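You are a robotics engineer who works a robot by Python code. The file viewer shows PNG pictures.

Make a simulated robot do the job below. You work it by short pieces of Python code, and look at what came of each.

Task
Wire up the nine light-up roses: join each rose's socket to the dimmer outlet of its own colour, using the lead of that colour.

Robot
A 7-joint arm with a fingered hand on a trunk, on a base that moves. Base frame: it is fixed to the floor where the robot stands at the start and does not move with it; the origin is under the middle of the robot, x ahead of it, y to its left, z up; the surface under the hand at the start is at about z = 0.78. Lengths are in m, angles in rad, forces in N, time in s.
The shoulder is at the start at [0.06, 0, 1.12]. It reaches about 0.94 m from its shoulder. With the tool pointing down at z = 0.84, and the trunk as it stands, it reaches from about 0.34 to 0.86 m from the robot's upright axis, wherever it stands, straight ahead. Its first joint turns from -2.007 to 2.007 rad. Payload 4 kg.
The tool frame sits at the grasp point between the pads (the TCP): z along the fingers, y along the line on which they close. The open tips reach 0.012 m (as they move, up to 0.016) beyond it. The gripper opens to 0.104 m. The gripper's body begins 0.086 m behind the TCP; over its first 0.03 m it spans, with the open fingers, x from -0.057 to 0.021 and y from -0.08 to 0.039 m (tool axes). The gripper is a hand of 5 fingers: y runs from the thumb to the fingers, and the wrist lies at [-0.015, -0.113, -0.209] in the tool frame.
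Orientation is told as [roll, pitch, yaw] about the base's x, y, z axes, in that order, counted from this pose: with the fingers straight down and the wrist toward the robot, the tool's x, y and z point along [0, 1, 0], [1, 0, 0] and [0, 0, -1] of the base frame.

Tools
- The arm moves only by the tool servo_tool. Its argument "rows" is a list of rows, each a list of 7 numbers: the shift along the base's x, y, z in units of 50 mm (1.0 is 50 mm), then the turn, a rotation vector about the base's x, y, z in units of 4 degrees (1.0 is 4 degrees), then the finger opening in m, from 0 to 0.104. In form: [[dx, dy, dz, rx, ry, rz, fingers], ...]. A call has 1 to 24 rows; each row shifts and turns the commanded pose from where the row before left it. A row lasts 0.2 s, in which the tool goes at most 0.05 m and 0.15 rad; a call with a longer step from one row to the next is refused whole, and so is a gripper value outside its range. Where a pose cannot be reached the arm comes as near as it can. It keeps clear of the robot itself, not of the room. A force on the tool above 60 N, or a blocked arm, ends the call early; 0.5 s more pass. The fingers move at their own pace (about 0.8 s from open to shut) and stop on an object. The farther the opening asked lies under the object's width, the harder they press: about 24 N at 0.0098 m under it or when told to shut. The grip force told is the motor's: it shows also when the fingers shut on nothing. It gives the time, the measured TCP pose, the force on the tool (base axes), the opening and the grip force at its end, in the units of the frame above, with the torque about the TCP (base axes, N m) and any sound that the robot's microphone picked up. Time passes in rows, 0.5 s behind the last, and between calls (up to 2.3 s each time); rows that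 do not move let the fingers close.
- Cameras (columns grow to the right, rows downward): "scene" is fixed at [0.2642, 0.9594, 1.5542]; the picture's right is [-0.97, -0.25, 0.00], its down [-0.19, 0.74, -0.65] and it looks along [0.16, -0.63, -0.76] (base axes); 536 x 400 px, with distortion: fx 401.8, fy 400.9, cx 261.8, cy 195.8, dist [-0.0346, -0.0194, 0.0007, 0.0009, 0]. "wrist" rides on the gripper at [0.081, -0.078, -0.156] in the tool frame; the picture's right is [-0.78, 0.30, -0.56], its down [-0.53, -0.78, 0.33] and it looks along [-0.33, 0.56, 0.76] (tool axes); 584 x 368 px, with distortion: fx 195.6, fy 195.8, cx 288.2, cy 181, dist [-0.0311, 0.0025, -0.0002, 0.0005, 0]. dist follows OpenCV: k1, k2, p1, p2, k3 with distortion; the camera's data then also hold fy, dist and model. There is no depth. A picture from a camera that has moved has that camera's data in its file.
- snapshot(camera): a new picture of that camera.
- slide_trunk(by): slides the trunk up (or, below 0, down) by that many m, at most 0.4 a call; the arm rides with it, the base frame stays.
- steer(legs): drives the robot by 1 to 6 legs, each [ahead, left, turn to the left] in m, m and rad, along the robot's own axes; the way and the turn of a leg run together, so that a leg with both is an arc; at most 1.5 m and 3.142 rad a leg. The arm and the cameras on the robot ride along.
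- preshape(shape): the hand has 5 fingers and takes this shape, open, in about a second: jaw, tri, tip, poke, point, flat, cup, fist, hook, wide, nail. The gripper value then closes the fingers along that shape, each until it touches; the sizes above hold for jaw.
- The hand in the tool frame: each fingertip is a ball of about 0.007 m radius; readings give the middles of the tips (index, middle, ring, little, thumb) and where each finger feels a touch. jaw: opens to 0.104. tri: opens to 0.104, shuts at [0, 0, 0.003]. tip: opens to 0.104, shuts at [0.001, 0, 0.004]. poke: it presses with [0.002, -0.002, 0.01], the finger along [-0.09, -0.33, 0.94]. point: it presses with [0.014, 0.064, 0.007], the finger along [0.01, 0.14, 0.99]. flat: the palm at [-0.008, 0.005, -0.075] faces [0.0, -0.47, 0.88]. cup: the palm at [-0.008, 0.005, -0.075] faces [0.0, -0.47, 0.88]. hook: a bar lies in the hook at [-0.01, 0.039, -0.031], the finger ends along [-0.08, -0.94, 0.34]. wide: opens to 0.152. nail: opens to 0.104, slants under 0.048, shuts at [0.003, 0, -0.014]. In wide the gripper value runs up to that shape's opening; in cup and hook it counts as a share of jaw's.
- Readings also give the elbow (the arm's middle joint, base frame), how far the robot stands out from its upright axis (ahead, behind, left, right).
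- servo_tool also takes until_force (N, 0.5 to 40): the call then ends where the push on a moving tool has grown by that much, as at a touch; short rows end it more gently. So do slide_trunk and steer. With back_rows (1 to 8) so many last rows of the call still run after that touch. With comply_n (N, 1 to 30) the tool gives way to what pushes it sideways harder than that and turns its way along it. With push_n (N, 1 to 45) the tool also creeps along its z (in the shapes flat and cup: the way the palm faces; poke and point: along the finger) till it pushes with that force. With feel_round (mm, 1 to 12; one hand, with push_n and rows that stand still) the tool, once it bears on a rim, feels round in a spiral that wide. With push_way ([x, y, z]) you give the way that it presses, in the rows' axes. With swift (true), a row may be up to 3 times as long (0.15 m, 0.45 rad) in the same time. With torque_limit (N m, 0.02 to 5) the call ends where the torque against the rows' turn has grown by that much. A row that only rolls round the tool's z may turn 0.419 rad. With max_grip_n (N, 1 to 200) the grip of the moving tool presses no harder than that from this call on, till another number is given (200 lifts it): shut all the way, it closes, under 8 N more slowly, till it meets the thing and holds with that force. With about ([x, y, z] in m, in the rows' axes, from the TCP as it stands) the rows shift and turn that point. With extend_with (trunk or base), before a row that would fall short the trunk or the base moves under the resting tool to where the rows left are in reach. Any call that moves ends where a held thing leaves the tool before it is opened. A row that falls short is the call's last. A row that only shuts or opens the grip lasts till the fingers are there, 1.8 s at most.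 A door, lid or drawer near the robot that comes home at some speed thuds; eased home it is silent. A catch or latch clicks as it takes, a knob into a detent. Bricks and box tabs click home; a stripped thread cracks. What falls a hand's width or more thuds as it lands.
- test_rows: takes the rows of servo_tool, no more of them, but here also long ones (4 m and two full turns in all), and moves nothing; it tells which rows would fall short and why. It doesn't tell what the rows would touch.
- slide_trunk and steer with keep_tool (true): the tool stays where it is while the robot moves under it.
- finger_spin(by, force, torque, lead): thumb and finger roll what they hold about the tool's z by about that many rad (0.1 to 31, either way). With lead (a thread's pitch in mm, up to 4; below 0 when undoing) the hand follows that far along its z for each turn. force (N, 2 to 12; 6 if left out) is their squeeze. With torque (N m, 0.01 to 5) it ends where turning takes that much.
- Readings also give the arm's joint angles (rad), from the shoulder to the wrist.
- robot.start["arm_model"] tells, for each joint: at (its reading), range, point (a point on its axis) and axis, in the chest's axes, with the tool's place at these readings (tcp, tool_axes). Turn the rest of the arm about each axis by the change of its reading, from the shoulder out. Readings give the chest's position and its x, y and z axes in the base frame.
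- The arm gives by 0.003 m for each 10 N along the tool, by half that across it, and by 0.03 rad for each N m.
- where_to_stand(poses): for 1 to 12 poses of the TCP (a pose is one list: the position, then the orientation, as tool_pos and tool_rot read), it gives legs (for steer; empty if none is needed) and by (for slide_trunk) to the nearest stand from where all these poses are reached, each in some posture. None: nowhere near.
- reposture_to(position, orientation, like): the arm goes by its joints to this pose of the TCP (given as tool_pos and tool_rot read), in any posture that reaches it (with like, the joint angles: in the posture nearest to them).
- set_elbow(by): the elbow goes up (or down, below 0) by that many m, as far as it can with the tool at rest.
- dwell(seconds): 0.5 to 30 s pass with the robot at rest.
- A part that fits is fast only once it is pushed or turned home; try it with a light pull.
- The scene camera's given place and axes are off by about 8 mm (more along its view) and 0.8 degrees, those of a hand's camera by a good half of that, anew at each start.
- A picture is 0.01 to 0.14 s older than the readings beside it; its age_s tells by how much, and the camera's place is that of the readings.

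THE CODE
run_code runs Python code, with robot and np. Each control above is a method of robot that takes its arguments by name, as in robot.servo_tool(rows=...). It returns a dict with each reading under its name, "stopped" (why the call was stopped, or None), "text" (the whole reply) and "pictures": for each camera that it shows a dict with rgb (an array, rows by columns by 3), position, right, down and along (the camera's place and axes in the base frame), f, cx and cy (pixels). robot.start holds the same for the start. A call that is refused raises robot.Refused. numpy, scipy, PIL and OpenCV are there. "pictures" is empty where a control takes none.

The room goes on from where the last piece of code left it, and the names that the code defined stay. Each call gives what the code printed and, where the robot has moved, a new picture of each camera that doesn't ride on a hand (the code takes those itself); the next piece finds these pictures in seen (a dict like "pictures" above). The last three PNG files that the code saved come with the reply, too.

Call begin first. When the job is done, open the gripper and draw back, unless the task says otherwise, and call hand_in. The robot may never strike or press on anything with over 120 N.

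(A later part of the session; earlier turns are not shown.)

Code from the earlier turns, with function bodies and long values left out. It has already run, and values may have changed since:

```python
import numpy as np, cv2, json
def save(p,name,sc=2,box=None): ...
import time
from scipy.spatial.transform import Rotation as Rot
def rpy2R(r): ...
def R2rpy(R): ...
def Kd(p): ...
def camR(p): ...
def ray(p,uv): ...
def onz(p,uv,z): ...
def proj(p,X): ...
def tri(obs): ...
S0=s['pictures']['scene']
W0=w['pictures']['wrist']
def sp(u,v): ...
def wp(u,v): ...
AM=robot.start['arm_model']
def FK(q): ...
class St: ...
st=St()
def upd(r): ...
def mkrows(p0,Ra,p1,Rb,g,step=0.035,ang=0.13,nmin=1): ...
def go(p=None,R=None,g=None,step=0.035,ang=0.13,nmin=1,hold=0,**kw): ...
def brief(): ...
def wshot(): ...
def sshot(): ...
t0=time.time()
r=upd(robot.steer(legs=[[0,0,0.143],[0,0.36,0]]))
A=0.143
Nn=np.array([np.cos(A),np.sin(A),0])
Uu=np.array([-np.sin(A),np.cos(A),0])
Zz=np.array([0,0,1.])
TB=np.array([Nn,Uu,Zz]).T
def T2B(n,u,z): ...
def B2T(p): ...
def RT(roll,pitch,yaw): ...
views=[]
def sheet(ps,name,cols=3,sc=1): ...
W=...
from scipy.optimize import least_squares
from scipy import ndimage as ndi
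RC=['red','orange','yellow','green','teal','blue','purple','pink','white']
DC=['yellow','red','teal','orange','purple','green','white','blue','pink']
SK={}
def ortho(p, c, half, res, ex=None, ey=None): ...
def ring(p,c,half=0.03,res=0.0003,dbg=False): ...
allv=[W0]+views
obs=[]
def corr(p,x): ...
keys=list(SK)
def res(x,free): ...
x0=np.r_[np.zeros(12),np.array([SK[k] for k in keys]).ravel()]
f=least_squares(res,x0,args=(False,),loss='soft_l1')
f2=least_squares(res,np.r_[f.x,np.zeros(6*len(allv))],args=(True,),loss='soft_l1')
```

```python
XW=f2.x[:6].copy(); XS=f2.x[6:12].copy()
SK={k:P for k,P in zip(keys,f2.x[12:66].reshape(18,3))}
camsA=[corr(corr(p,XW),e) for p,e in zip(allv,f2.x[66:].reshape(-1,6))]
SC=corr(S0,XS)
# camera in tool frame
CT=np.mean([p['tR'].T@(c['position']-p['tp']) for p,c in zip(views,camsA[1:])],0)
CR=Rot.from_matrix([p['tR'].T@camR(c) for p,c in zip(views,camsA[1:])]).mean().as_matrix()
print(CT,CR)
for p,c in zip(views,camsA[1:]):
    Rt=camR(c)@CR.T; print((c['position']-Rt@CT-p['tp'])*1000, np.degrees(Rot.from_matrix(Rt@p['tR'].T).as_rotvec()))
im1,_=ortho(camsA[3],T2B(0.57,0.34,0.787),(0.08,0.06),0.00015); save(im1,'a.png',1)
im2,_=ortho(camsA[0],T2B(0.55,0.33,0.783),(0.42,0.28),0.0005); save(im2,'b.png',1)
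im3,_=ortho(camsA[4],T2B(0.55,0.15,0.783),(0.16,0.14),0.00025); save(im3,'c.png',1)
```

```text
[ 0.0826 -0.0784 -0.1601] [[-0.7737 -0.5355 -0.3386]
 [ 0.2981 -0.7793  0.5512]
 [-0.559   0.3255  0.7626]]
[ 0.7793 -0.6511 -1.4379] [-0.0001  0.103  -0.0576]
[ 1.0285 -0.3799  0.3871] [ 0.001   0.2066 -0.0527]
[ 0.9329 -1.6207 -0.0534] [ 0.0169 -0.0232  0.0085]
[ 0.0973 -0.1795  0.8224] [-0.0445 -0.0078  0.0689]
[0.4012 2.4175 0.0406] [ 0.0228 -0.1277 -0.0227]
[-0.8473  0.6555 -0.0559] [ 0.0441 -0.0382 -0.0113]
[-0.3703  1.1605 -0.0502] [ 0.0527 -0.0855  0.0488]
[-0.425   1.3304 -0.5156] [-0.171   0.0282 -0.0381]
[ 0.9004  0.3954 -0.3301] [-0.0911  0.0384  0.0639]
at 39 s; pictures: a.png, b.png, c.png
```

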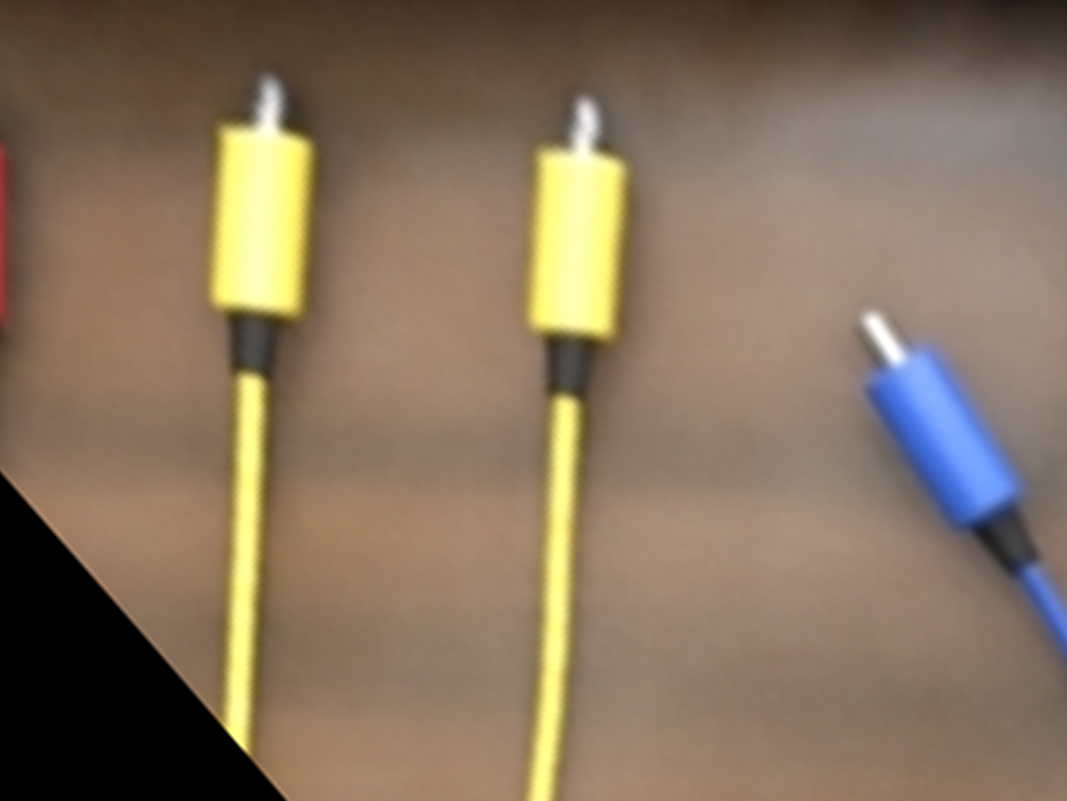

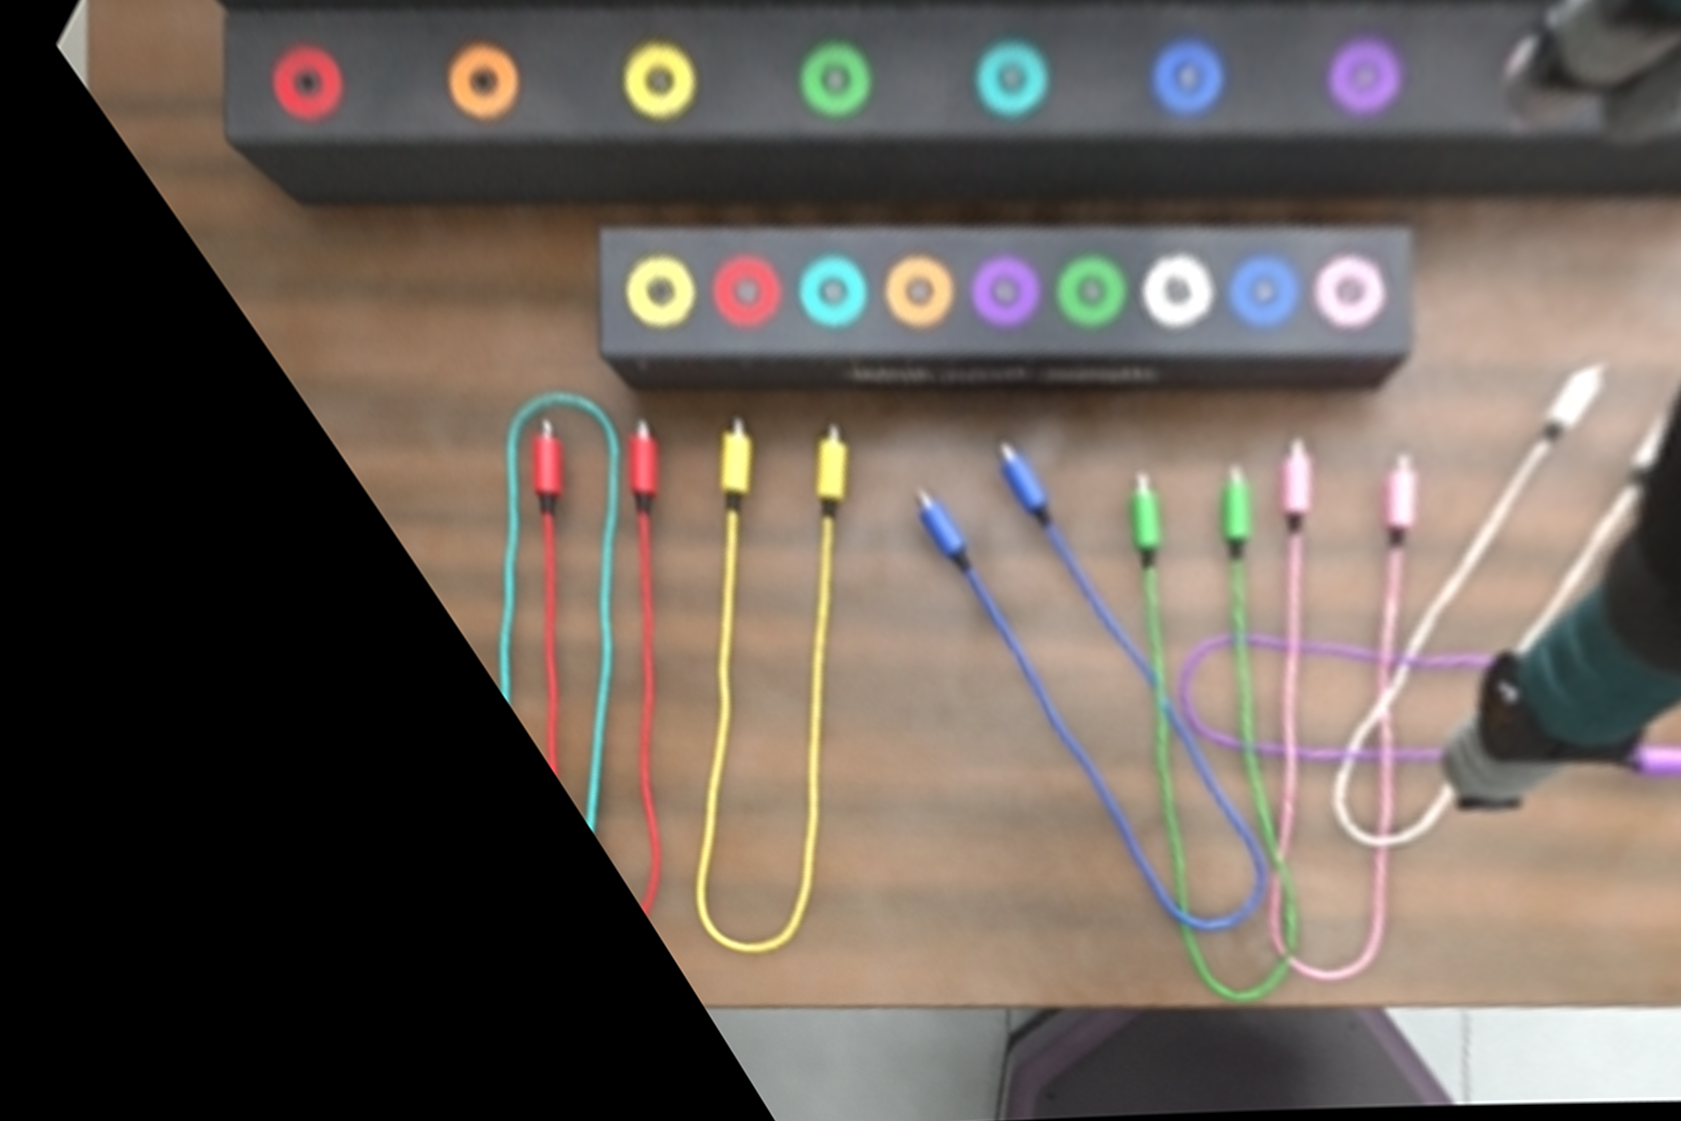

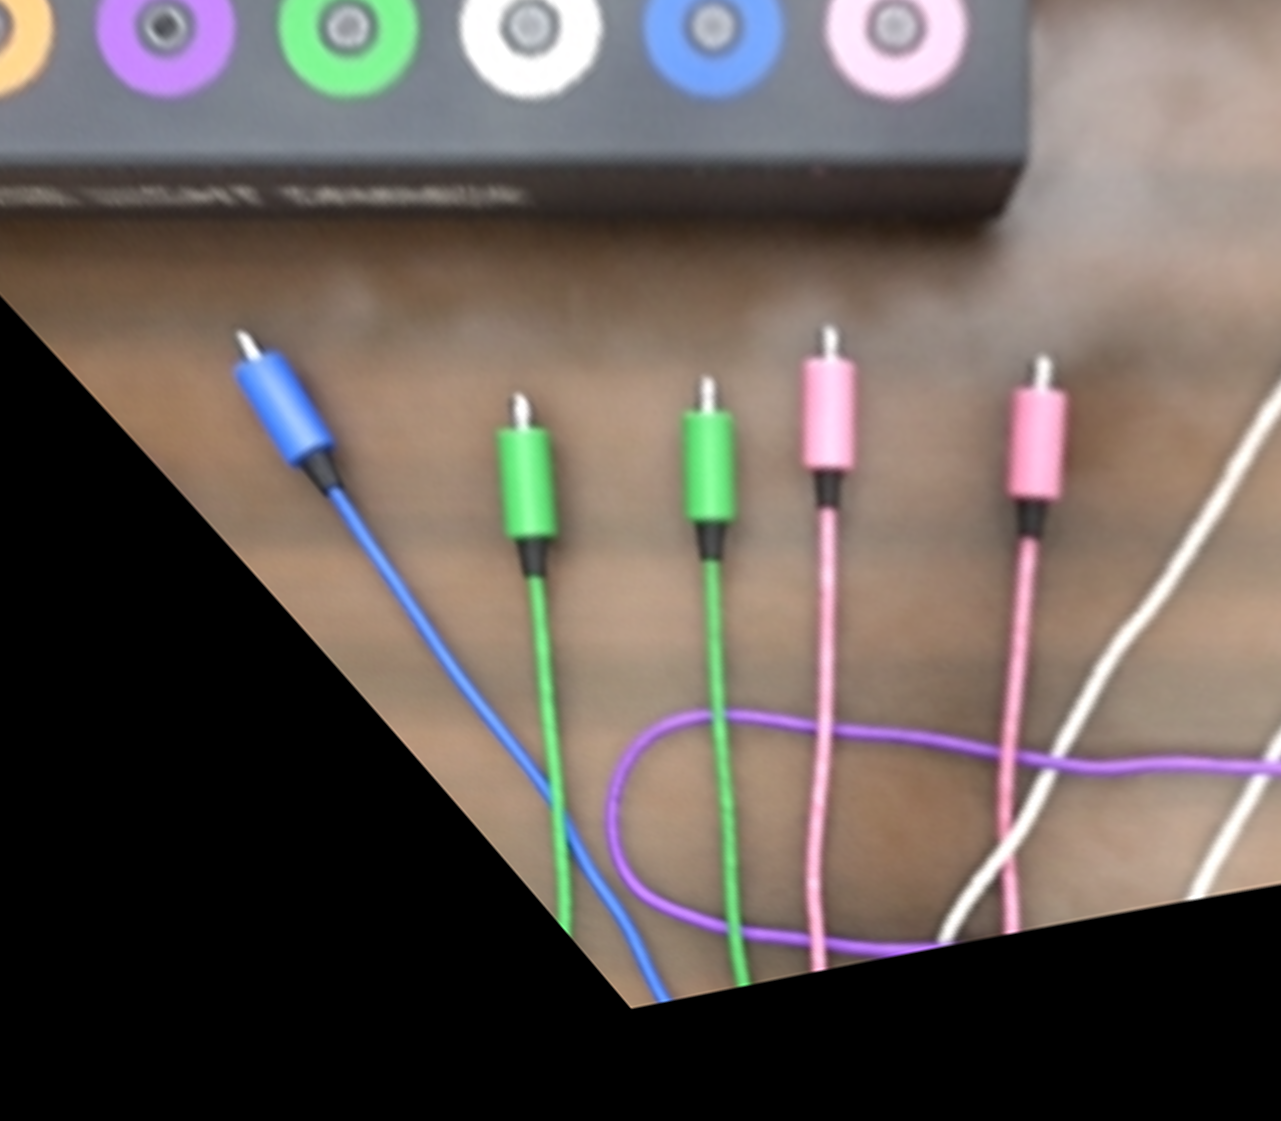

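```python
def Rpick(psi,th=50):
    a=TB@np.array([np.cos(np.radians(psi)),np.sin(np.radians(psi)),0]); t=np.radians(th)
    z=a*np.cos(t)-Zz*np.sin(t); x=a*np.sin(t)+Zz*np.cos(t); return np.array([x,np.cross(z,x),z]).T
def Rins(yaw,th=50):
    h=TB@np.array([-np.sin(np.radians(yaw)),np.cos(np.radians(yaw)),0]); t=np.radians(th)
    z=-Zz*np.cos(t)-h*np.sin(t); x=-Zz*np.sin(t)+h*np.cos(t); return np.array([x,np.cross(z,x),z]).T
RNG=np.array(AM['range'])
def chest():
    return np.array(st.r['chest position']),np.array(st.r['chest axes']).T
def IK(p,R,q0,cp=None,cR=None,w=0.02):
    if cp is None: cp,cR=chest()
    pl=cR.T@(p-cp); Rl=cR.T@R; mid=RNG.mean(1); hw=(RNG[:,1]-RNG[:,0])/2
    def f(q):
        a,b,_=FK(q); return np.r_[(a-pl)*10,Rot.from_matrix(b@Rl.T).as_rotvec()*2,w*((q-mid)/hw)**3,w*0.3*(q-q0)]
    s=least_squares(f,np.clip(q0,RNG[:,0]+.01,RNG[:,1]-.01),bounds=(RNG[:,0],RNG[:,1]))
    return s.x,np.linalg.norm(s.fun[:6]),FK(s.x)[2]@cR.T+cp
q0=np.array(st.r['joint angles'])
for nm,p,R,q7 in [('yel',T2B(.587,.38,.79),Rpick(0),2.2),('ora',T2B(.5,.63,.79),Rpick(35),1.5),('teal',T2B(.37,.46,.79),Rpick(180),-1),('pur',T2B(.44,-.03,.79),Rpick(-90),2.9),('pur',T2B(.44,-.03,.79),Rpick(-90),-2.5),('white',T2B(.62,-.03,.79),Rpick(-35),2.5),
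   ('Dy90',SK['Dyellow'],Rins(90),-1),('Dy45',SK['Dyellow'],Rins(45),-.5),('Dp90',SK['Dpink'],Rins(90),-1),('Dp45',SK['Dpink'],Rins(45),-1),('Rr90',SK['Rred'],Rins(90),-1),('Rr45',SK['Rred'],Rins(45),-1),('Rw90',SK['Rwhite'],Rins(90),-1),('Rw45',SK['Rwhite'],Rins(45),-1)]:
    qq=q0.copy();qq[6]=q7;q,e,pts=IK(p,R,qq); print(nm,q.round(2),round(e,3),'elbow',B2T(pts[3]).round(2))
t=robot.test_rows(rows=mkrows(st.p,st.R,T2B(.587,.38,.85),Rpick(0),0.02,step=.1,ang=.3)); print(t['text'])
```

```text
yel [-1.14  1.54 -0.99  1.77  0.59  0.2   2.15] 0.0 elbow [0.21 0.67 1.13]
ora [-1.62  1.49 -0.93  1.84  0.69  0.03  1.95] 0.0 elbow [0.04 0.7  1.15]
teal [ 0.43  1.27  0.55  1.59  0.11  1.04 -1.46] 0.0 elbow [0.36 0.21 1.23]
pur [-0.15  1.71 -1.21  1.21  0.58  1.16  2.71] 0.0 elbow [0.4  0.4  1.07]
pur [ 0.51  1.29  0.1   1.21 -0.95  1.31 -2.77] 0.0 elbow [0.35 0.19 1.22]
white [-0.16  1.61 -1.05  1.22  0.35  0.41  2.26] 0.0 elbow [0.41 0.41 1.11]
Dy90 [ 0.12  1.1  -0.02  1.61 -1.19 -0.82 -0.63] 0.0 elbow [0.37 0.32 1.28]
Dy45 [-0.64  1.18 -0.56  1.73  0.08 -0.61 -0.53] 0.0 elbow [0.32 0.54 1.26]
Dp90 [ 0.53  1.35 -0.33  1.02 -1.61 -1.3  -0.23] 0.0 elbow [0.36 0.18 1.2 ]
Dp45 [ 0.42  1.13 -0.14  1.53 -0.77 -0.7  -0.6 ] 0.0 elbow [0.35 0.22 1.27]
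Rr90 [-0.17  1.22  0.02  1.23 -1.16 -0.55 -0.36] 0.0 elbow [0.38 0.41 1.24]
Rr45 [-0.87  1.42 -0.82  1.19  0.25 -0.1  -0.33] 0.0 elbow [0.28 0.62 1.17]
Rw90 [ 0.75  1.76 -0.91  0.03 -1.17 -1.25  0.27] 0.549 elbow [0.31 0.12 1.06]
Rw45 [ 0.51  1.52 -0.51  0.63 -1.26 -0.72  0.31] 0.0 elbow [0.37 0.18 1.14]
every row is in reach
fingertips at the last pose, as now bent (base frame): [[0.534, 0.447, 0.846], [0.492, 0.458, 0.878], [0.473, 0.459, 0.875], [0.46, 0.458, 0.872], [0.529, 0.475, 0.846]]
at 39 s; pictures: scene
```

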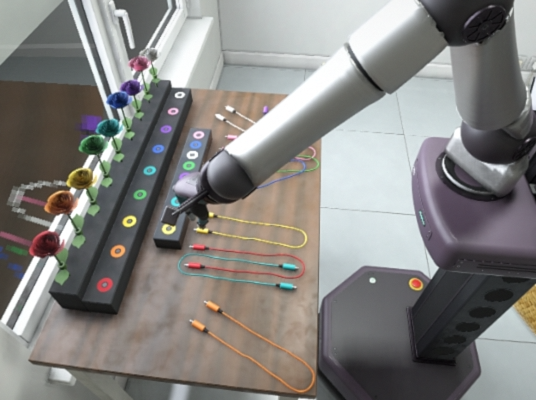

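```python
done=set()
def locate(W,verbose=True):
    c0=corr(W,XW); c=c0; ob=[]
    for k,P in SK.items():
        if k in done: continue
        uv=proj(c,P)[0]; d=P-c['position']; dist=np.linalg.norm(d)
        if not(12<uv[0]<572 and 10<uv[1]<358) or d@c['along']<0.4*dist or dist>0.45 or -d[2]/dist<0.17: continue
        r_=ring(c,P,half=0.024)
        if r_ and r_['sc']>0.6 and r_['n']>=66 and r_['rms']<0.0006 and abs(r_['r']-0.0148)<0.0008: ob.append((k,r_['uv']))
    if ob:
        P=np.array([SK[k] for k,_ in ob]); U=np.array([u for _,u in ob])
        f=least_squares(lambda e:np.r_[((proj(corr(c0,e),P)-U)/0.15).ravel(),e[:3]/0.001,e[3:]/0.002],np.zeros(6),loss='soft_l1')
        c=corr(c0,f.x)
        if verbose: print('loc',len(ob),(f.x*1000).round(1),'rms',np.sqrt(np.mean(f.fun[:-6]**2)).round(2)*.15)
    c['TR']=camR(c)@CR.T; c['TP']=c['position']-c['TR']@CT; c['nring']=len(ob)
    return c
ZT=0.78
def findplug(c,n,u,psi,half=0.035,dpsi=20,srch=0.012):
    res=0.00025; im,X=ortho(c,T2B(n,u,ZT+0.006),half,res)
    lab=cv2.cvtColor(im.astype(np.float32)/255,cv2.COLOR_RGB2Lab); bg=np.median(lab.reshape(-1,3),0)
    d=np.sqrt((lab[...,1]-bg[1])**2+(lab[...,2]-bg[2])**2+np.maximum(lab[...,0]-bg[0],0)**2)
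    m=np.clip((d-12)/22,0,1).astype(np.float32); N=m.shape[0]; c0=(N-1)/2
    yy,xx=np.mgrid[-80:81,-80:81]*res; best=None
    for ps in np.arange(psi-dpsi,psi+dpsi+.1,1.):
        a=np.radians(ps); al=-yy*np.cos(a)-xx*np.sin(a); ac=yy*np.sin(a)-xx*np.cos(a)
        sd=np.maximum(np.abs(al)-0.0138,np.abs(ac)-0.0064)
        t=(-np.tanh(sd/0.0006)*np.exp(-(np.maximum(sd,0)/0.003)**2)*np.exp(-(np.minimum(sd,0)/0.005)**2)).astype(np.float32)
        s=cv2.filter2D(m,-1,t,borderType=cv2.BORDER_CONSTANT); k=int(srch/res); i0=int(c0)-k
        sub=s[i0:i0+2*k+1,i0:i0+2*k+1]; j=np.unravel_index(sub.argmax(),sub.shape)
        if best is None or sub.max()>best[0]: best=(sub.max(),ps,j[0]+i0,j[1]+i0)
    sc,ps,iy,ix=best; P=X[iy,ix]; a=np.radians(ps); im=im.copy()
    pts=np.array([[ix+(-al*np.sin(a)-ac*np.cos(a))/res,iy+(-al*np.cos(a)+ac*np.sin(a))/res] for al,ac in [(.0135,.006),(.0135,-.006),(-.0135,-.006),(-.0135,.006)]])
    cv2.polylines(im,[pts.round().astype(np.int32)],True,(0,0,0),1)
    return P,ps,sc,im
def tips(r=None):
    t=np.array((r or st.r)['fingertips']); return t[0],t[4]
GP=np.array([0.0004,0,0.0035])
R=Rpick(0)
go(T2B(.587,.381,.85)-R@GP,R,g=0.026,hold=2); brief()
W=wshot(); c=locate(W); P,ps,sc,im=findplug(c,.587,.381,0); print(B2T(P),ps,sc, c['TP']-st.p, tips())
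def mark(c,pts,col=(255,0,0),sc=5,box=(220,150,380,280)):
    im=cv2.resize(np.ascontiguousarray(c['rgb'][box[1]:box[3],box[0]:box[2]]),None,fx=sc,fy=sc,interpolation=cv2.INTER_CUBIC)
    for X,rad in pts:
        uv=(proj(c,X)[0]-box[:2]+.5)*sc-.5; cv2.circle(im,tuple(int(round(v)) for v in uv),int(round(rad*c['f']/((X-c['position'])@c['along'])*sc)),col,1)
    return im
save(mark(c,[(c['TP']+c['TR']@t,0.007) for t in tips()]),'a.png',1); save(im,'b.png',2); save(W,'w.png',2)
```

```text
p [0.5265 0.4598 0.8518] rpy [ 40.2  -0.1 -82. ] F [-0.13, -0.66, 0.35] op 0.0233 0.1 q [-1.084, 1.264, -0.925, 1.857, -0.26, 0.204, 2.775] base [-0.0499, 0.3494, 0.146] chz 1.1193
loc 14 [ 1.3  0.3  0.4  1.9 -0.1 -1.5] rms 0.0435
[0.5863 0.3785 0.786 ] 20.0 1340.8325 [-0.0027 -0.0002 -0.0009] (array([-0.0003,  0.02  ,  0.0041]), array([ 0.0001, -0.0194,  0.0028]))
at 41 s; pictures: scene, a.png, b.png, w.png
```

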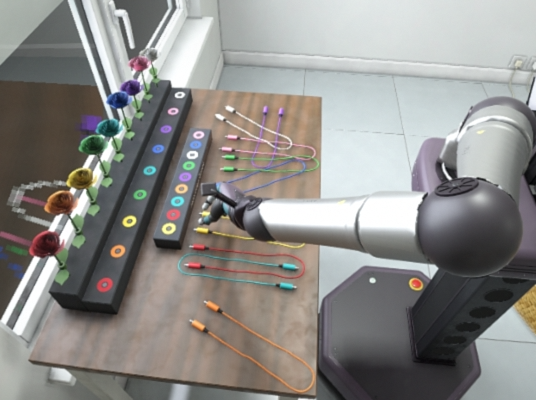

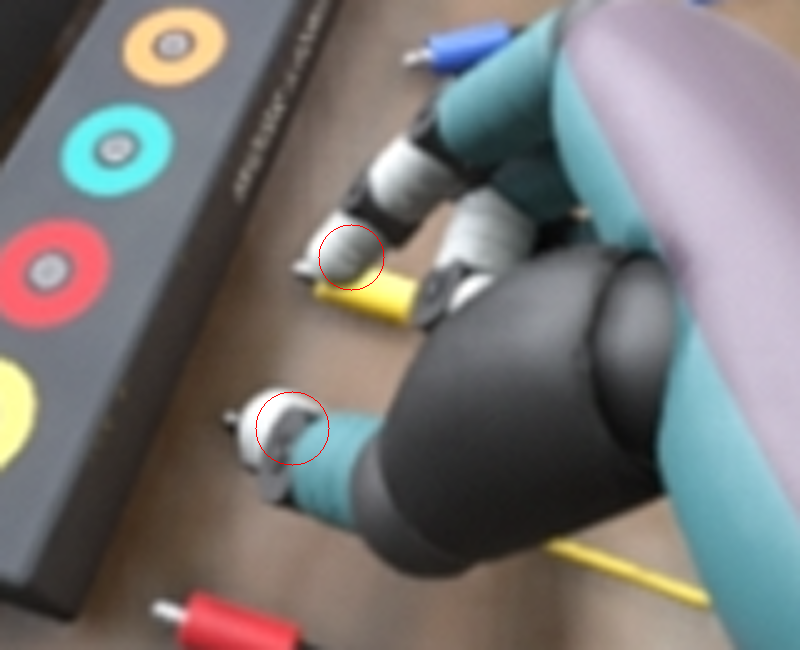

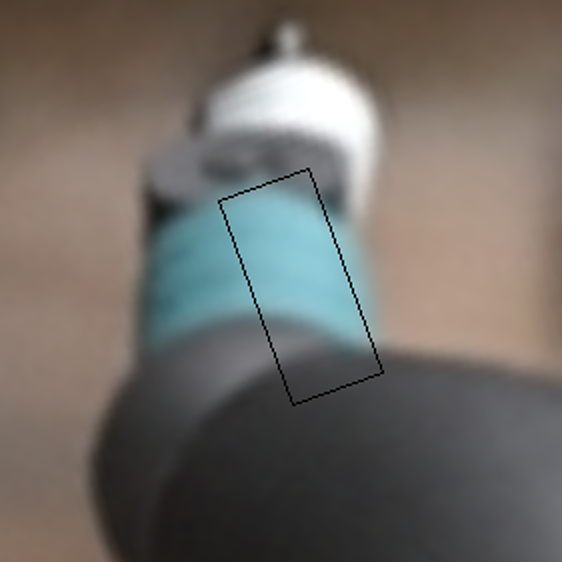

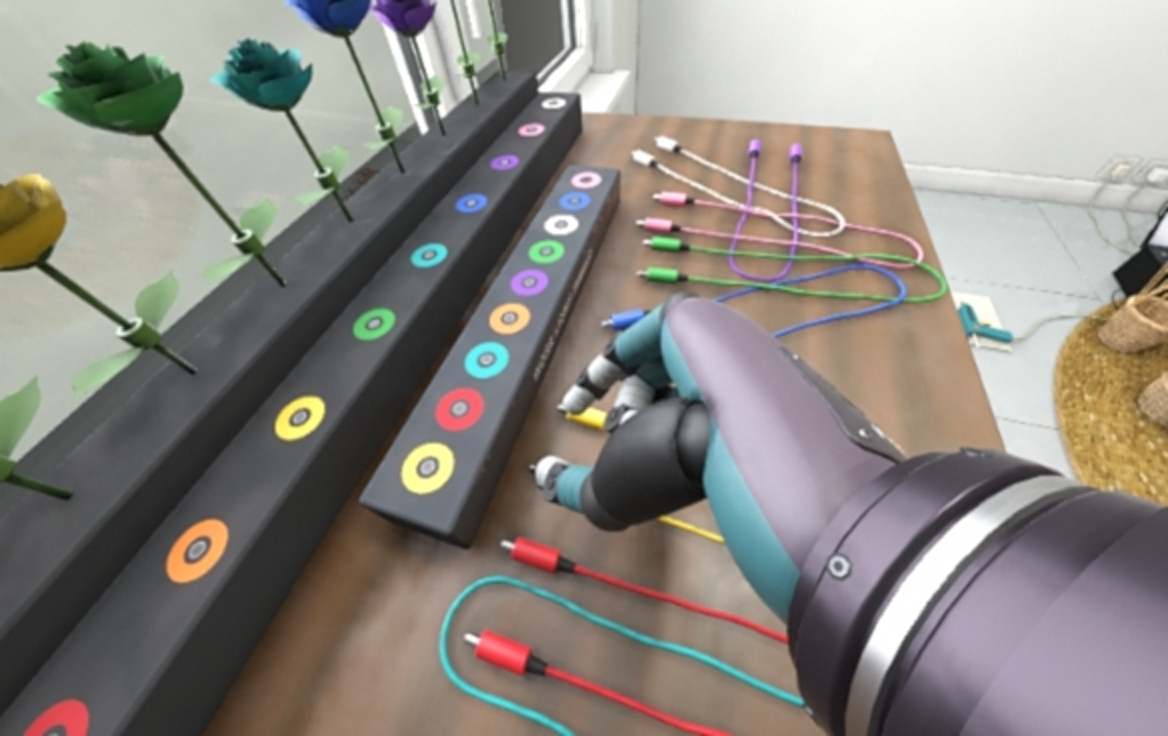

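```python
def bpx(x,y): return (0.55+0.28-y*0.0005, 0.33+0.42-x*0.0005)
PL={}
ims=[]
for nm,(x,y),psi,vs in [('yelL',(736,463),0,[2,3,8]),('yelR',(832,468),0,[2,3,8]),('redL',(547,463),0,[1,2,9]),('redR',(643,463),0,[2,3,9]),('blueL',(942,528),30,[2,3,7]),('blueR',(1024,482),30,[3,4,7]),('grnL',(1145,518),0,[3,4,6]),('grnR',(1236,510),0,[3,4,6]),('pinkL',(1297,484),0,[4,5,6]),('pinkR',(1401,500),0,[4,5,6]),('whiteL',(1575,398),-35,[3,5,7])]:
    n,u=bpx(x,y); out=[]
    for v in vs:
        P,ps,sc,im=findplug(camsA[v],n,u,psi); out.append(np.r_[B2T(P)[:2],ps,sc]); ims.append(im)
    print(nm,*[o.round(4) for o in out]); PL[nm]=np.median(out,0)
sheet(ims,'a.png',9,0.7)
```

```text
yelL [   0.5972    0.3818   -4.     3223.469 ] [   0.5972    0.3815   -3.     2918.0278] [   0.5965    0.382    -4.     3308.9561]
yelR [   0.5938    0.3342   -4.     3147.6753] [   0.5938    0.3337   -4.     3107.7488] [   0.5933    0.3342   -4.     2990.8948]
redL [   0.596     0.4762    0.     3059.5073] [   0.5963    0.4758    0.     3232.4355] [   0.5958    0.4762    0.     3103.3206]
redR [   0.5965    0.428     0.     3222.5552] [   0.5963    0.4272    1.     2714.3894] [   0.596     0.4282    0.     3007.2639]
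blueL [   0.5635    0.2787   33.     2782.8987] [   0.5643    0.2782   33.     3104.3469] [ 0.5735  0.2827 17.      0.    ]
blueR [   0.587     0.2375   31.     3059.7021] [   0.5873    0.2372   32.     2678.8184] [   0.5868    0.2377   31.     3114.6345]
grnL [   0.5688    0.1775    5.     3111.4233] [   0.569     0.1775    5.     3179.9006] [   0.5685    0.1777    5.     3289.3765]
grnR [   0.573     0.1322    2.     2919.8184] [   0.573     0.1325    2.     3232.5547] [   0.5728    0.1327    1.     3267.1443]
pinkL [   0.5863    0.103     0.     3049.0034] [   0.5863    0.1027    0.     3096.6641] [   0.5858    0.103     0.     3115.1541]
pinkR [   0.579     0.0515   -4.     3005.427 ] [   0.5785    0.0512   -5.     3003.2976] [   0.5782    0.0517   -4.     3080.238 ]
whiteL [   0.6302   -0.0363  -36.     2737.3057] [   0.629   -0.035  -34.    2364.741] [   0.629    -0.0388  -31.     2016.7649]
at 41 s; pictures: a.png
```

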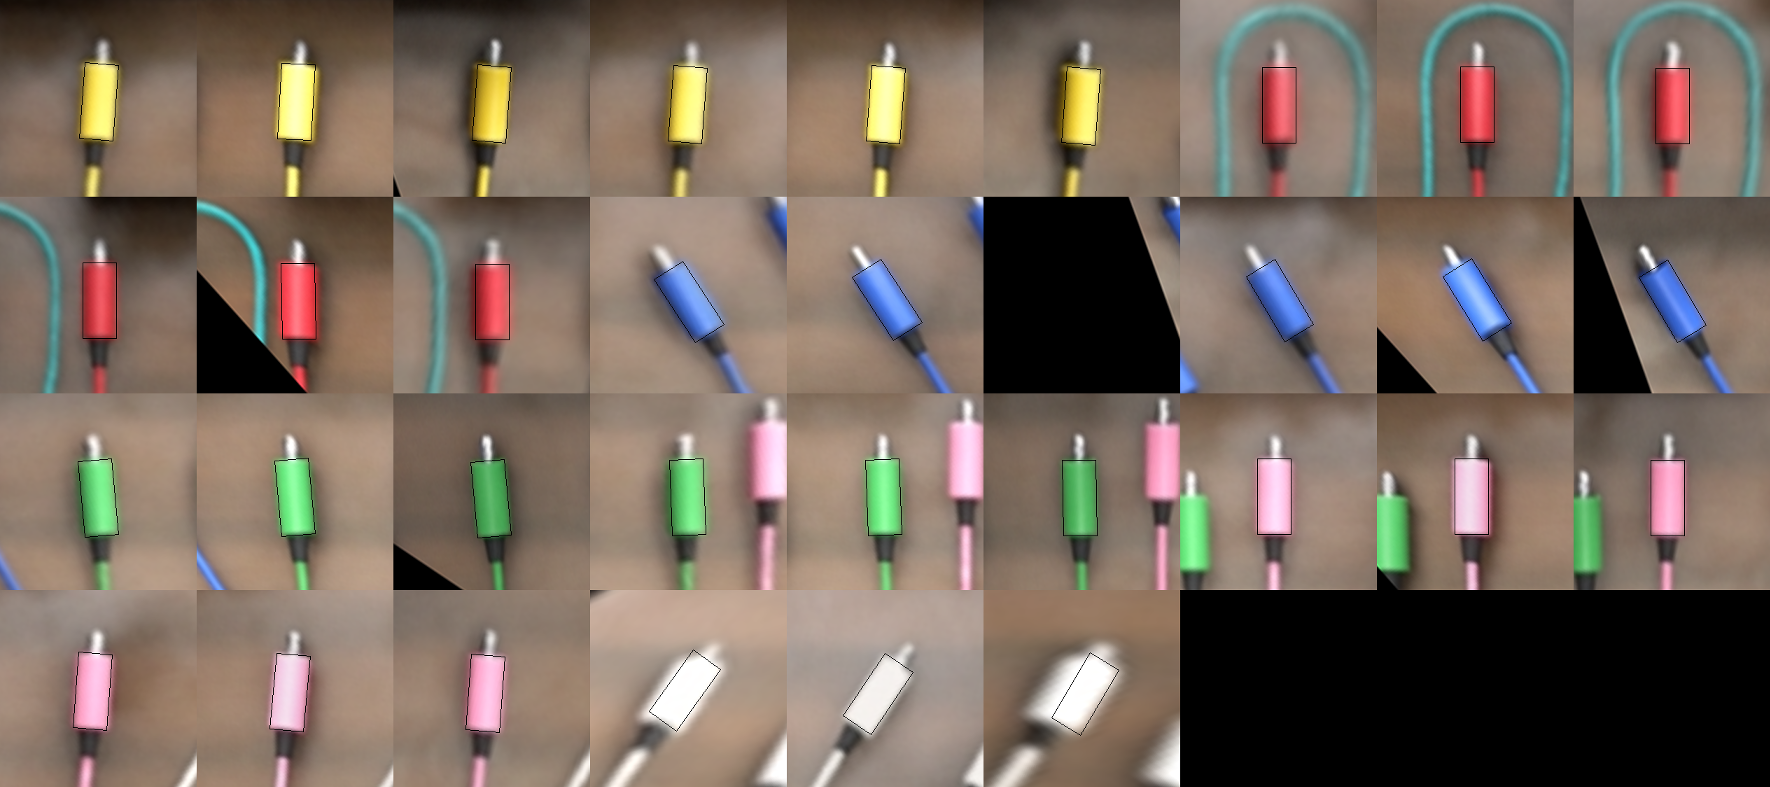

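```python
def look(verbose=True):
    W=wshot(); c=locate(W,verbose); st.c=c; return c
def rel(d,dR=None,**kw):
    return go(st.p+np.array(d),st.R if dR is None else dR@st.R,**kw)
def vgo(c,pt,X,R,**kw):
    # bring the tool point pt to X with orientation R, using the picture-based pose
    return rel(X-R@pt-c['TP'],R@c['TR'].T,**kw)
n,u,ps,_=PL['yelL']; R=Rpick(ps); a=R@np.array([np.sin(np.radians(50)),0,np.cos(np.radians(50))])
X=T2B(n,u,0.803)-0.002*a
vgo(c,GP,X,R,g=0.026,hold=2); brief(); c=look(); print(B2T(c['TP']+c['TR']@GP),B2T(X))
X[2]=0.795
vgo(c,GP,X,R,hold=2); c=look(); print(B2T(c['TP']+c['TR']@GP),B2T(X))
r=rel([0,0,-0.012],step=0.001,until_force=3); print(r['text']); c=look(); print(B2T(c['TP']+c['TR']@GP),B2T(X))
save(mark(c,[(c['TP']+c['TR']@t,0.007) for t in tips()]),'a.png',1)
```

```text
p [0.5336 0.4624 0.8068] rpy [ 39.7  -0.1 -85.9] F [0.34, -0.04, -0.74] op 0.0233 0.1 q [-1.063, 1.4, -0.906, 1.737, -0.037, 0.279, 2.686] base [-0.0499, 0.3494, 0.146] chz 1.119
loc 14 [ 2.1  0.4  1.7  4.6 -0.  -1.1] rms 0.054
[0.5946 0.3816 0.8032] [0.5953 0.3819 0.803 ]
loc 15 [ 1.5  0.3  0.2  1.7 -1.7 -1. ] rms 0.058499999999999996
[0.596  0.3814 0.7942] [0.5953 0.3819 0.795 ]
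STOPPED: stopped in row 8: the force on the tool changed by as much as was asked; the commanded pose now lies on the row's line, as far along as the tool got
time: 45.0
tool_pos: [0.534, 0.4628, 0.793]
tool_rot: [0.697, 0.008, -1.498]
wrist_force: [1.0, 0.1, 0.4]
torque: [0.0, -0.01, -0.03]
opening: 0.0243
finger_force: 0.0
shape: tip
fingertips: [[-0.0003, 0.02, 0.0041], [-0.0091, -0.0032, -0.0472], [-0.0254, -0.0073, -0.056], [-0.0374, -0.0082, -0.0623], [-0.0006, -0.0206, 0.003]]
touch: [[-0.0049, 0.0207, 0.0118], -, -, -, -]
joint angles: [-1.065, 1.457, -0.909, 1.71, 0.056, 0.264, 2.649]
elbow: [0.1343, 0.6838, 1.161]
joints allow a turn about the tool's z of: [5.061, -0.524]
trunk travel left (down, up): [-0.703, 0.287]
robot x, y, heading: [-0.0499, 0.3494, 0.146]
stands out: [0.611, 0.276, 0.387, 0.276]
chest position: [-0.0483, 0.3495, 1.1232]
chest axes: [[0.9897, 0.1429, -0.0014], [-0.1429, 0.9897, -0.0018], [0.0011, 0.0019, 1.0]]
stopped in row 8: the force on the tool changed by as much as was asked; the commanded pose now lies on the row's line, as far along as the tool got
loc 14 [ 1.7  0.7  0.8  3.5 -1.4 -0.5] rms 0.0555
[0.5963 0.3822 0.7889] [0.5953 0.3819 0.795 ]
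at 45 s; pictures: scene, a.png
```

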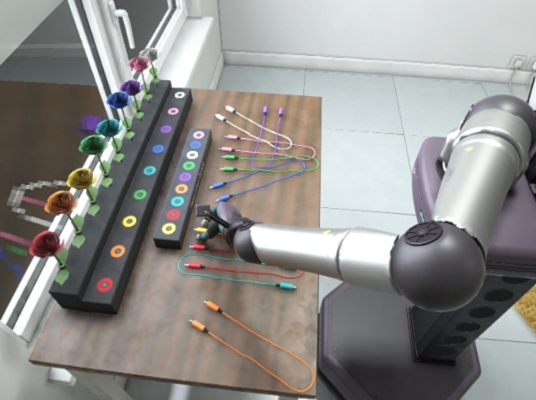

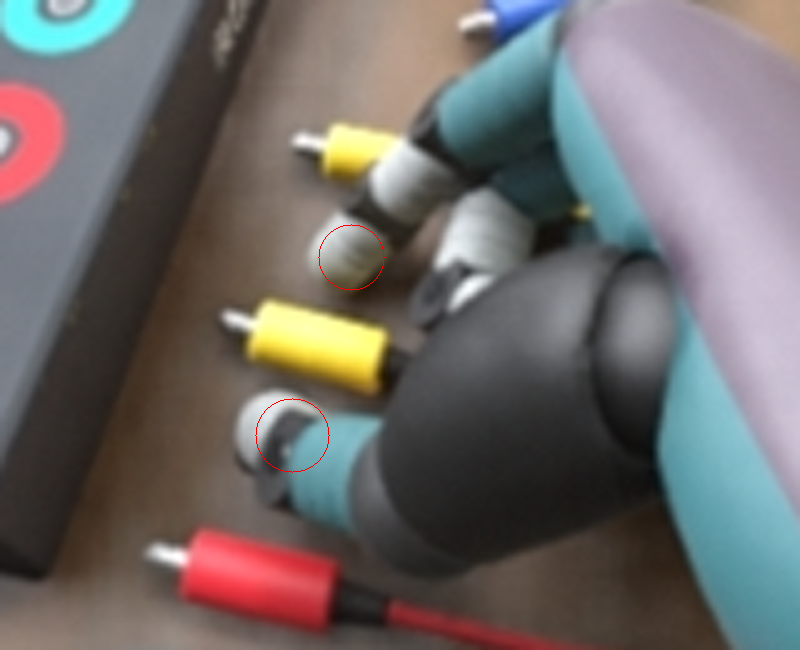

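```python
r=go(g=0.0,hold=3); print(r['text']); c1=look(); m1=mark(c1,[(c1['TP']+c1['TR']@t,0.007) for t in tips()])
r=rel([0,0,0.04],step=0.008,hold=2); print(r['text']); c=look(); m2=mark(c,[(c['TP']+c['TR']@t,0.007) for t in tips()])
sheet([m1,m2],'a.png',2)
```

```text
time: 46.5
tool_pos: [0.5348, 0.4637, 0.7924]
tool_rot: [0.697, 0.008, -1.498]
wrist_force: [-0.4, 0.2, 1.4]
mean force: [-0.07, -0.03, 1.29]
torque: [0.0, -0.04, -0.01]
opening: 0.0058
finger_force: 10.8
shape: tip
fingertips: [[0.0024, 0.0085, 0.0039], [-0.0089, -0.0035, -0.0511], [-0.0248, -0.0071, -0.0586], [-0.0361, -0.0077, -0.066], [0.0009, -0.0124, 0.003]]
touch: [[0.001, 0.0037, 0.0044], -, -, -, [-0.0002, -0.0071, 0.0037]]
joint angles: [-1.063, 1.459, -0.909, 1.707, 0.056, 0.264, 2.649]
elbow: [0.1343, 0.6838, 1.161]
joints allow a turn about the tool's z of: [5.061, -0.524]
trunk travel left (down, up): [-0.703, 0.287]
robot x, y, heading: [-0.0499, 0.3494, 0.146]
stands out: [0.611, 0.276, 0.386, 0.276]
chest position: [-0.0484, 0.3495, 1.1233]
chest axes: [[0.9897, 0.1429, -0.0013], [-0.1429, 0.9897, -0.0018], [0.001, 0.002, 1.0]]
loc 14 [ 0.6  0.8  1.5  1.2  0.1 -0.2] rms 0.045
STOPPED: stopped in row 8: the held thing left the tool; the commanded pose is now the measured one
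time: 48.5
tool_pos: [0.5342, 0.4637, 0.8317]
tool_rot: [0.697, 0.008, -1.498]
wrist_force: [-0.3, -0.3, 0.1]
mean force: [0.58, -0.06, 0.26]
torque: [0.0, 0.02, -0.01]
opening: 0.0001
finger_force: 13.5
shape: tip
fingertips: [[0.0027, 0.0043, 0.005], [-0.0089, -0.0043, -0.0468], [-0.0243, -0.0071, -0.0559], [-0.0359, -0.0079, -0.0616], [-0.001, -0.0075, 0.0031]]
joint angles: [-1.08, 1.358, -0.941, 1.763, 0.037, 0.284, 2.59]
elbow: [0.1259, 0.6775, 1.1954]
joints allow a turn about the tool's z of: [4.887, -0.698]
trunk travel left (down, up): [-0.703, 0.287]
robot x, y, heading: [-0.0499, 0.3494, 0.146]
stands out: [0.609, 0.276, 0.385, 0.276]
chest position: [-0.0483, 0.3495, 1.1233]
chest axes: [[0.9897, 0.1429, -0.0014], [-0.1429, 0.9897, -0.0018], [0.0011, 0.002, 1.0]]
stopped in row 8: the held thing left the tool; the commanded pose is now the measured one
loc 12 [ 0.9 -0.   1.2  2.8 -0.1  1.4] rms 0.0555
at 48 s; pictures: scene, a.png
```

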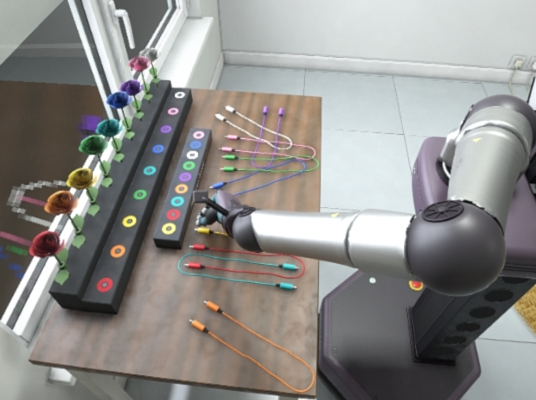

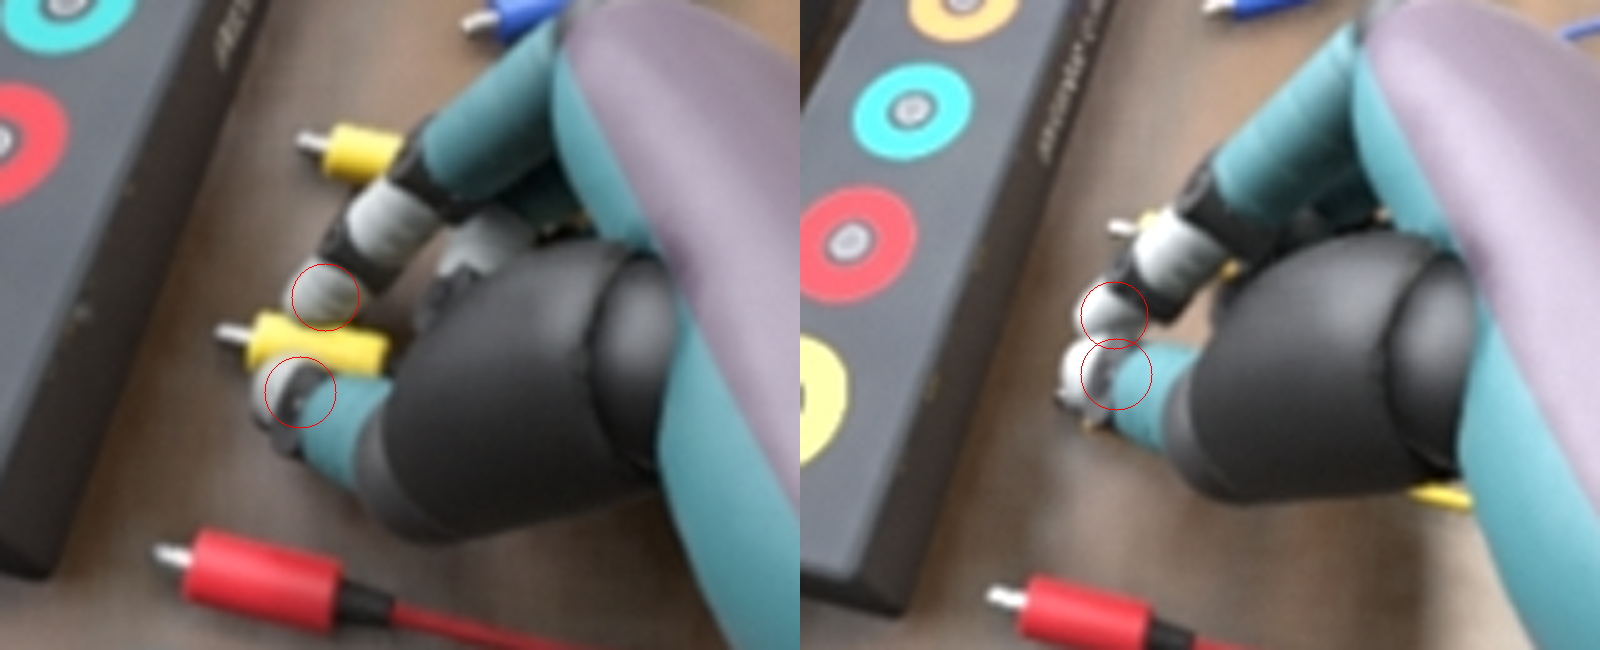

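```python
R=Rpick(-4)
go(T2B(.555,.381,.845)-R@GP,R,g=0.026,hold=2); c=look()
P,ps,sc,im=findplug(c,.597,.381,-4); print(B2T(P),ps,sc)
save(im,'b.png',2); save(c,'w.png',2)
```

```text
loc 13 [0.7 0.  1.7 2.3 0.1 1. ] rms 0.056999999999999995
[0.5955 0.3822 0.786 ] -2.0 3037.155
at 50 s; pictures: scene, b.png, w.png
```

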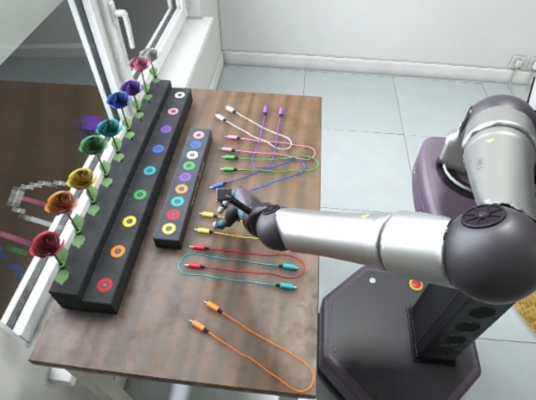

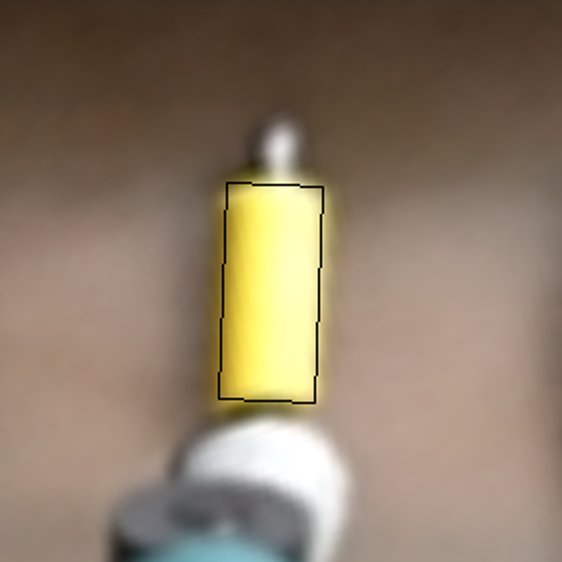

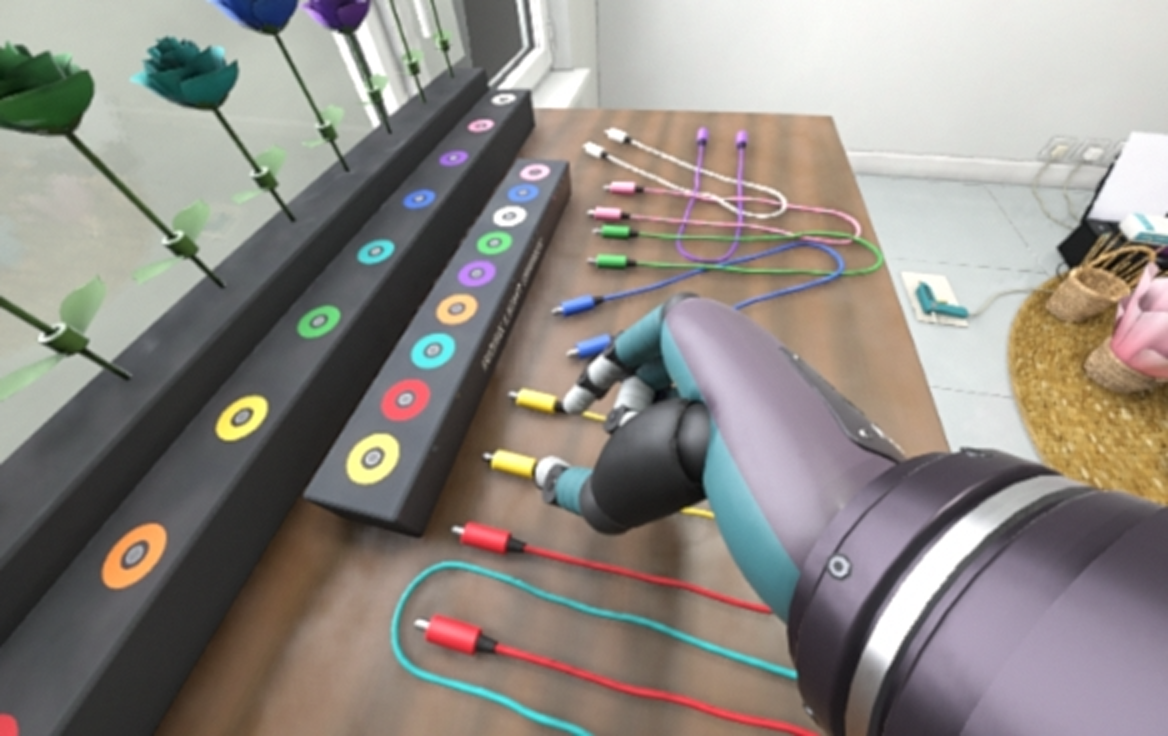

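```python
def hv(): return mark(st.c,[(st.c['TP']+st.c['TR']@t,0.007) for t in tips()])
def grip():
    r=st.r; print('op',r['opening'],'ff',r['finger_force'],'tips',r['fingertips'][0],r['fingertips'][4],'touch',r.get('touch'),'F',r.get('mean force',r['wrist_force']),'t',r['time'])
R=Rpick(ps); a=R@np.array([np.sin(np.radians(50)),0,np.cos(np.radians(50))])
X=P-0.002*a; X[2]=0.81
vgo(c,GP,X,R,g=0.024); c=look(False); X[2]=0.793
vgo(c,GP,X,R,hold=1); c=look(False); print(B2T(c['TP']+c['TR']@GP),B2T(X))
r=go(nmin=5,push_n=5,push_way=[0,0,-1]); grip(); c=look(False); print(B2T(c['TP']+c['TR']@GP))
r=go(g=0.0,nmin=4,max_grip_n=5,push_n=5,push_way=[0,0,-1]); grip(); c=look(False); print(B2T(c['TP']+c['TR']@GP)); m1=hv()
r=rel([0,0,0.01],step=0.005); grip(); c=look(False); m2=hv()
sheet([m1,m2],'a.png',2)
```

```text
[0.5938 0.3813 0.7929] [0.5935 0.3823 0.793 ]
op 0.0245 ff 0.1 tips [0.0, 0.0189, 0.0041] [0.0011, -0.0203, 0.0029] touch [[-0.0055, 0.0198, 0.0111], None, None, None, [-0.005, -0.0227, 0.0117]] F [-0.39, 0.04, 1.69] t 53.3
[0.5933 0.3813 0.7884]
op 0.0019 ff 4.8 tips [0.003, 0.0053, 0.005] [0.0009, -0.0152, 0.0025] touch [[0.0016, 0.002, 0.0062], None, None, None, [-0.0001, -0.0088, 0.0055]] F [-0.74, -1.3, 5.31] t 54.8
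[0.5936 0.3803 0.7885]
op 0.0006 ff 3.0 tips [0.0017, 0.0062, 0.005] [0.0006, -0.0163, 0.0029] touch [[0.0004, 0.0002, 0.0059], None, None, None, [-0.0004, -0.0102, 0.0057]] F [-0.1, -0.4, 0.2] t 56.0
at 56 s; pictures: scene, a.png
```

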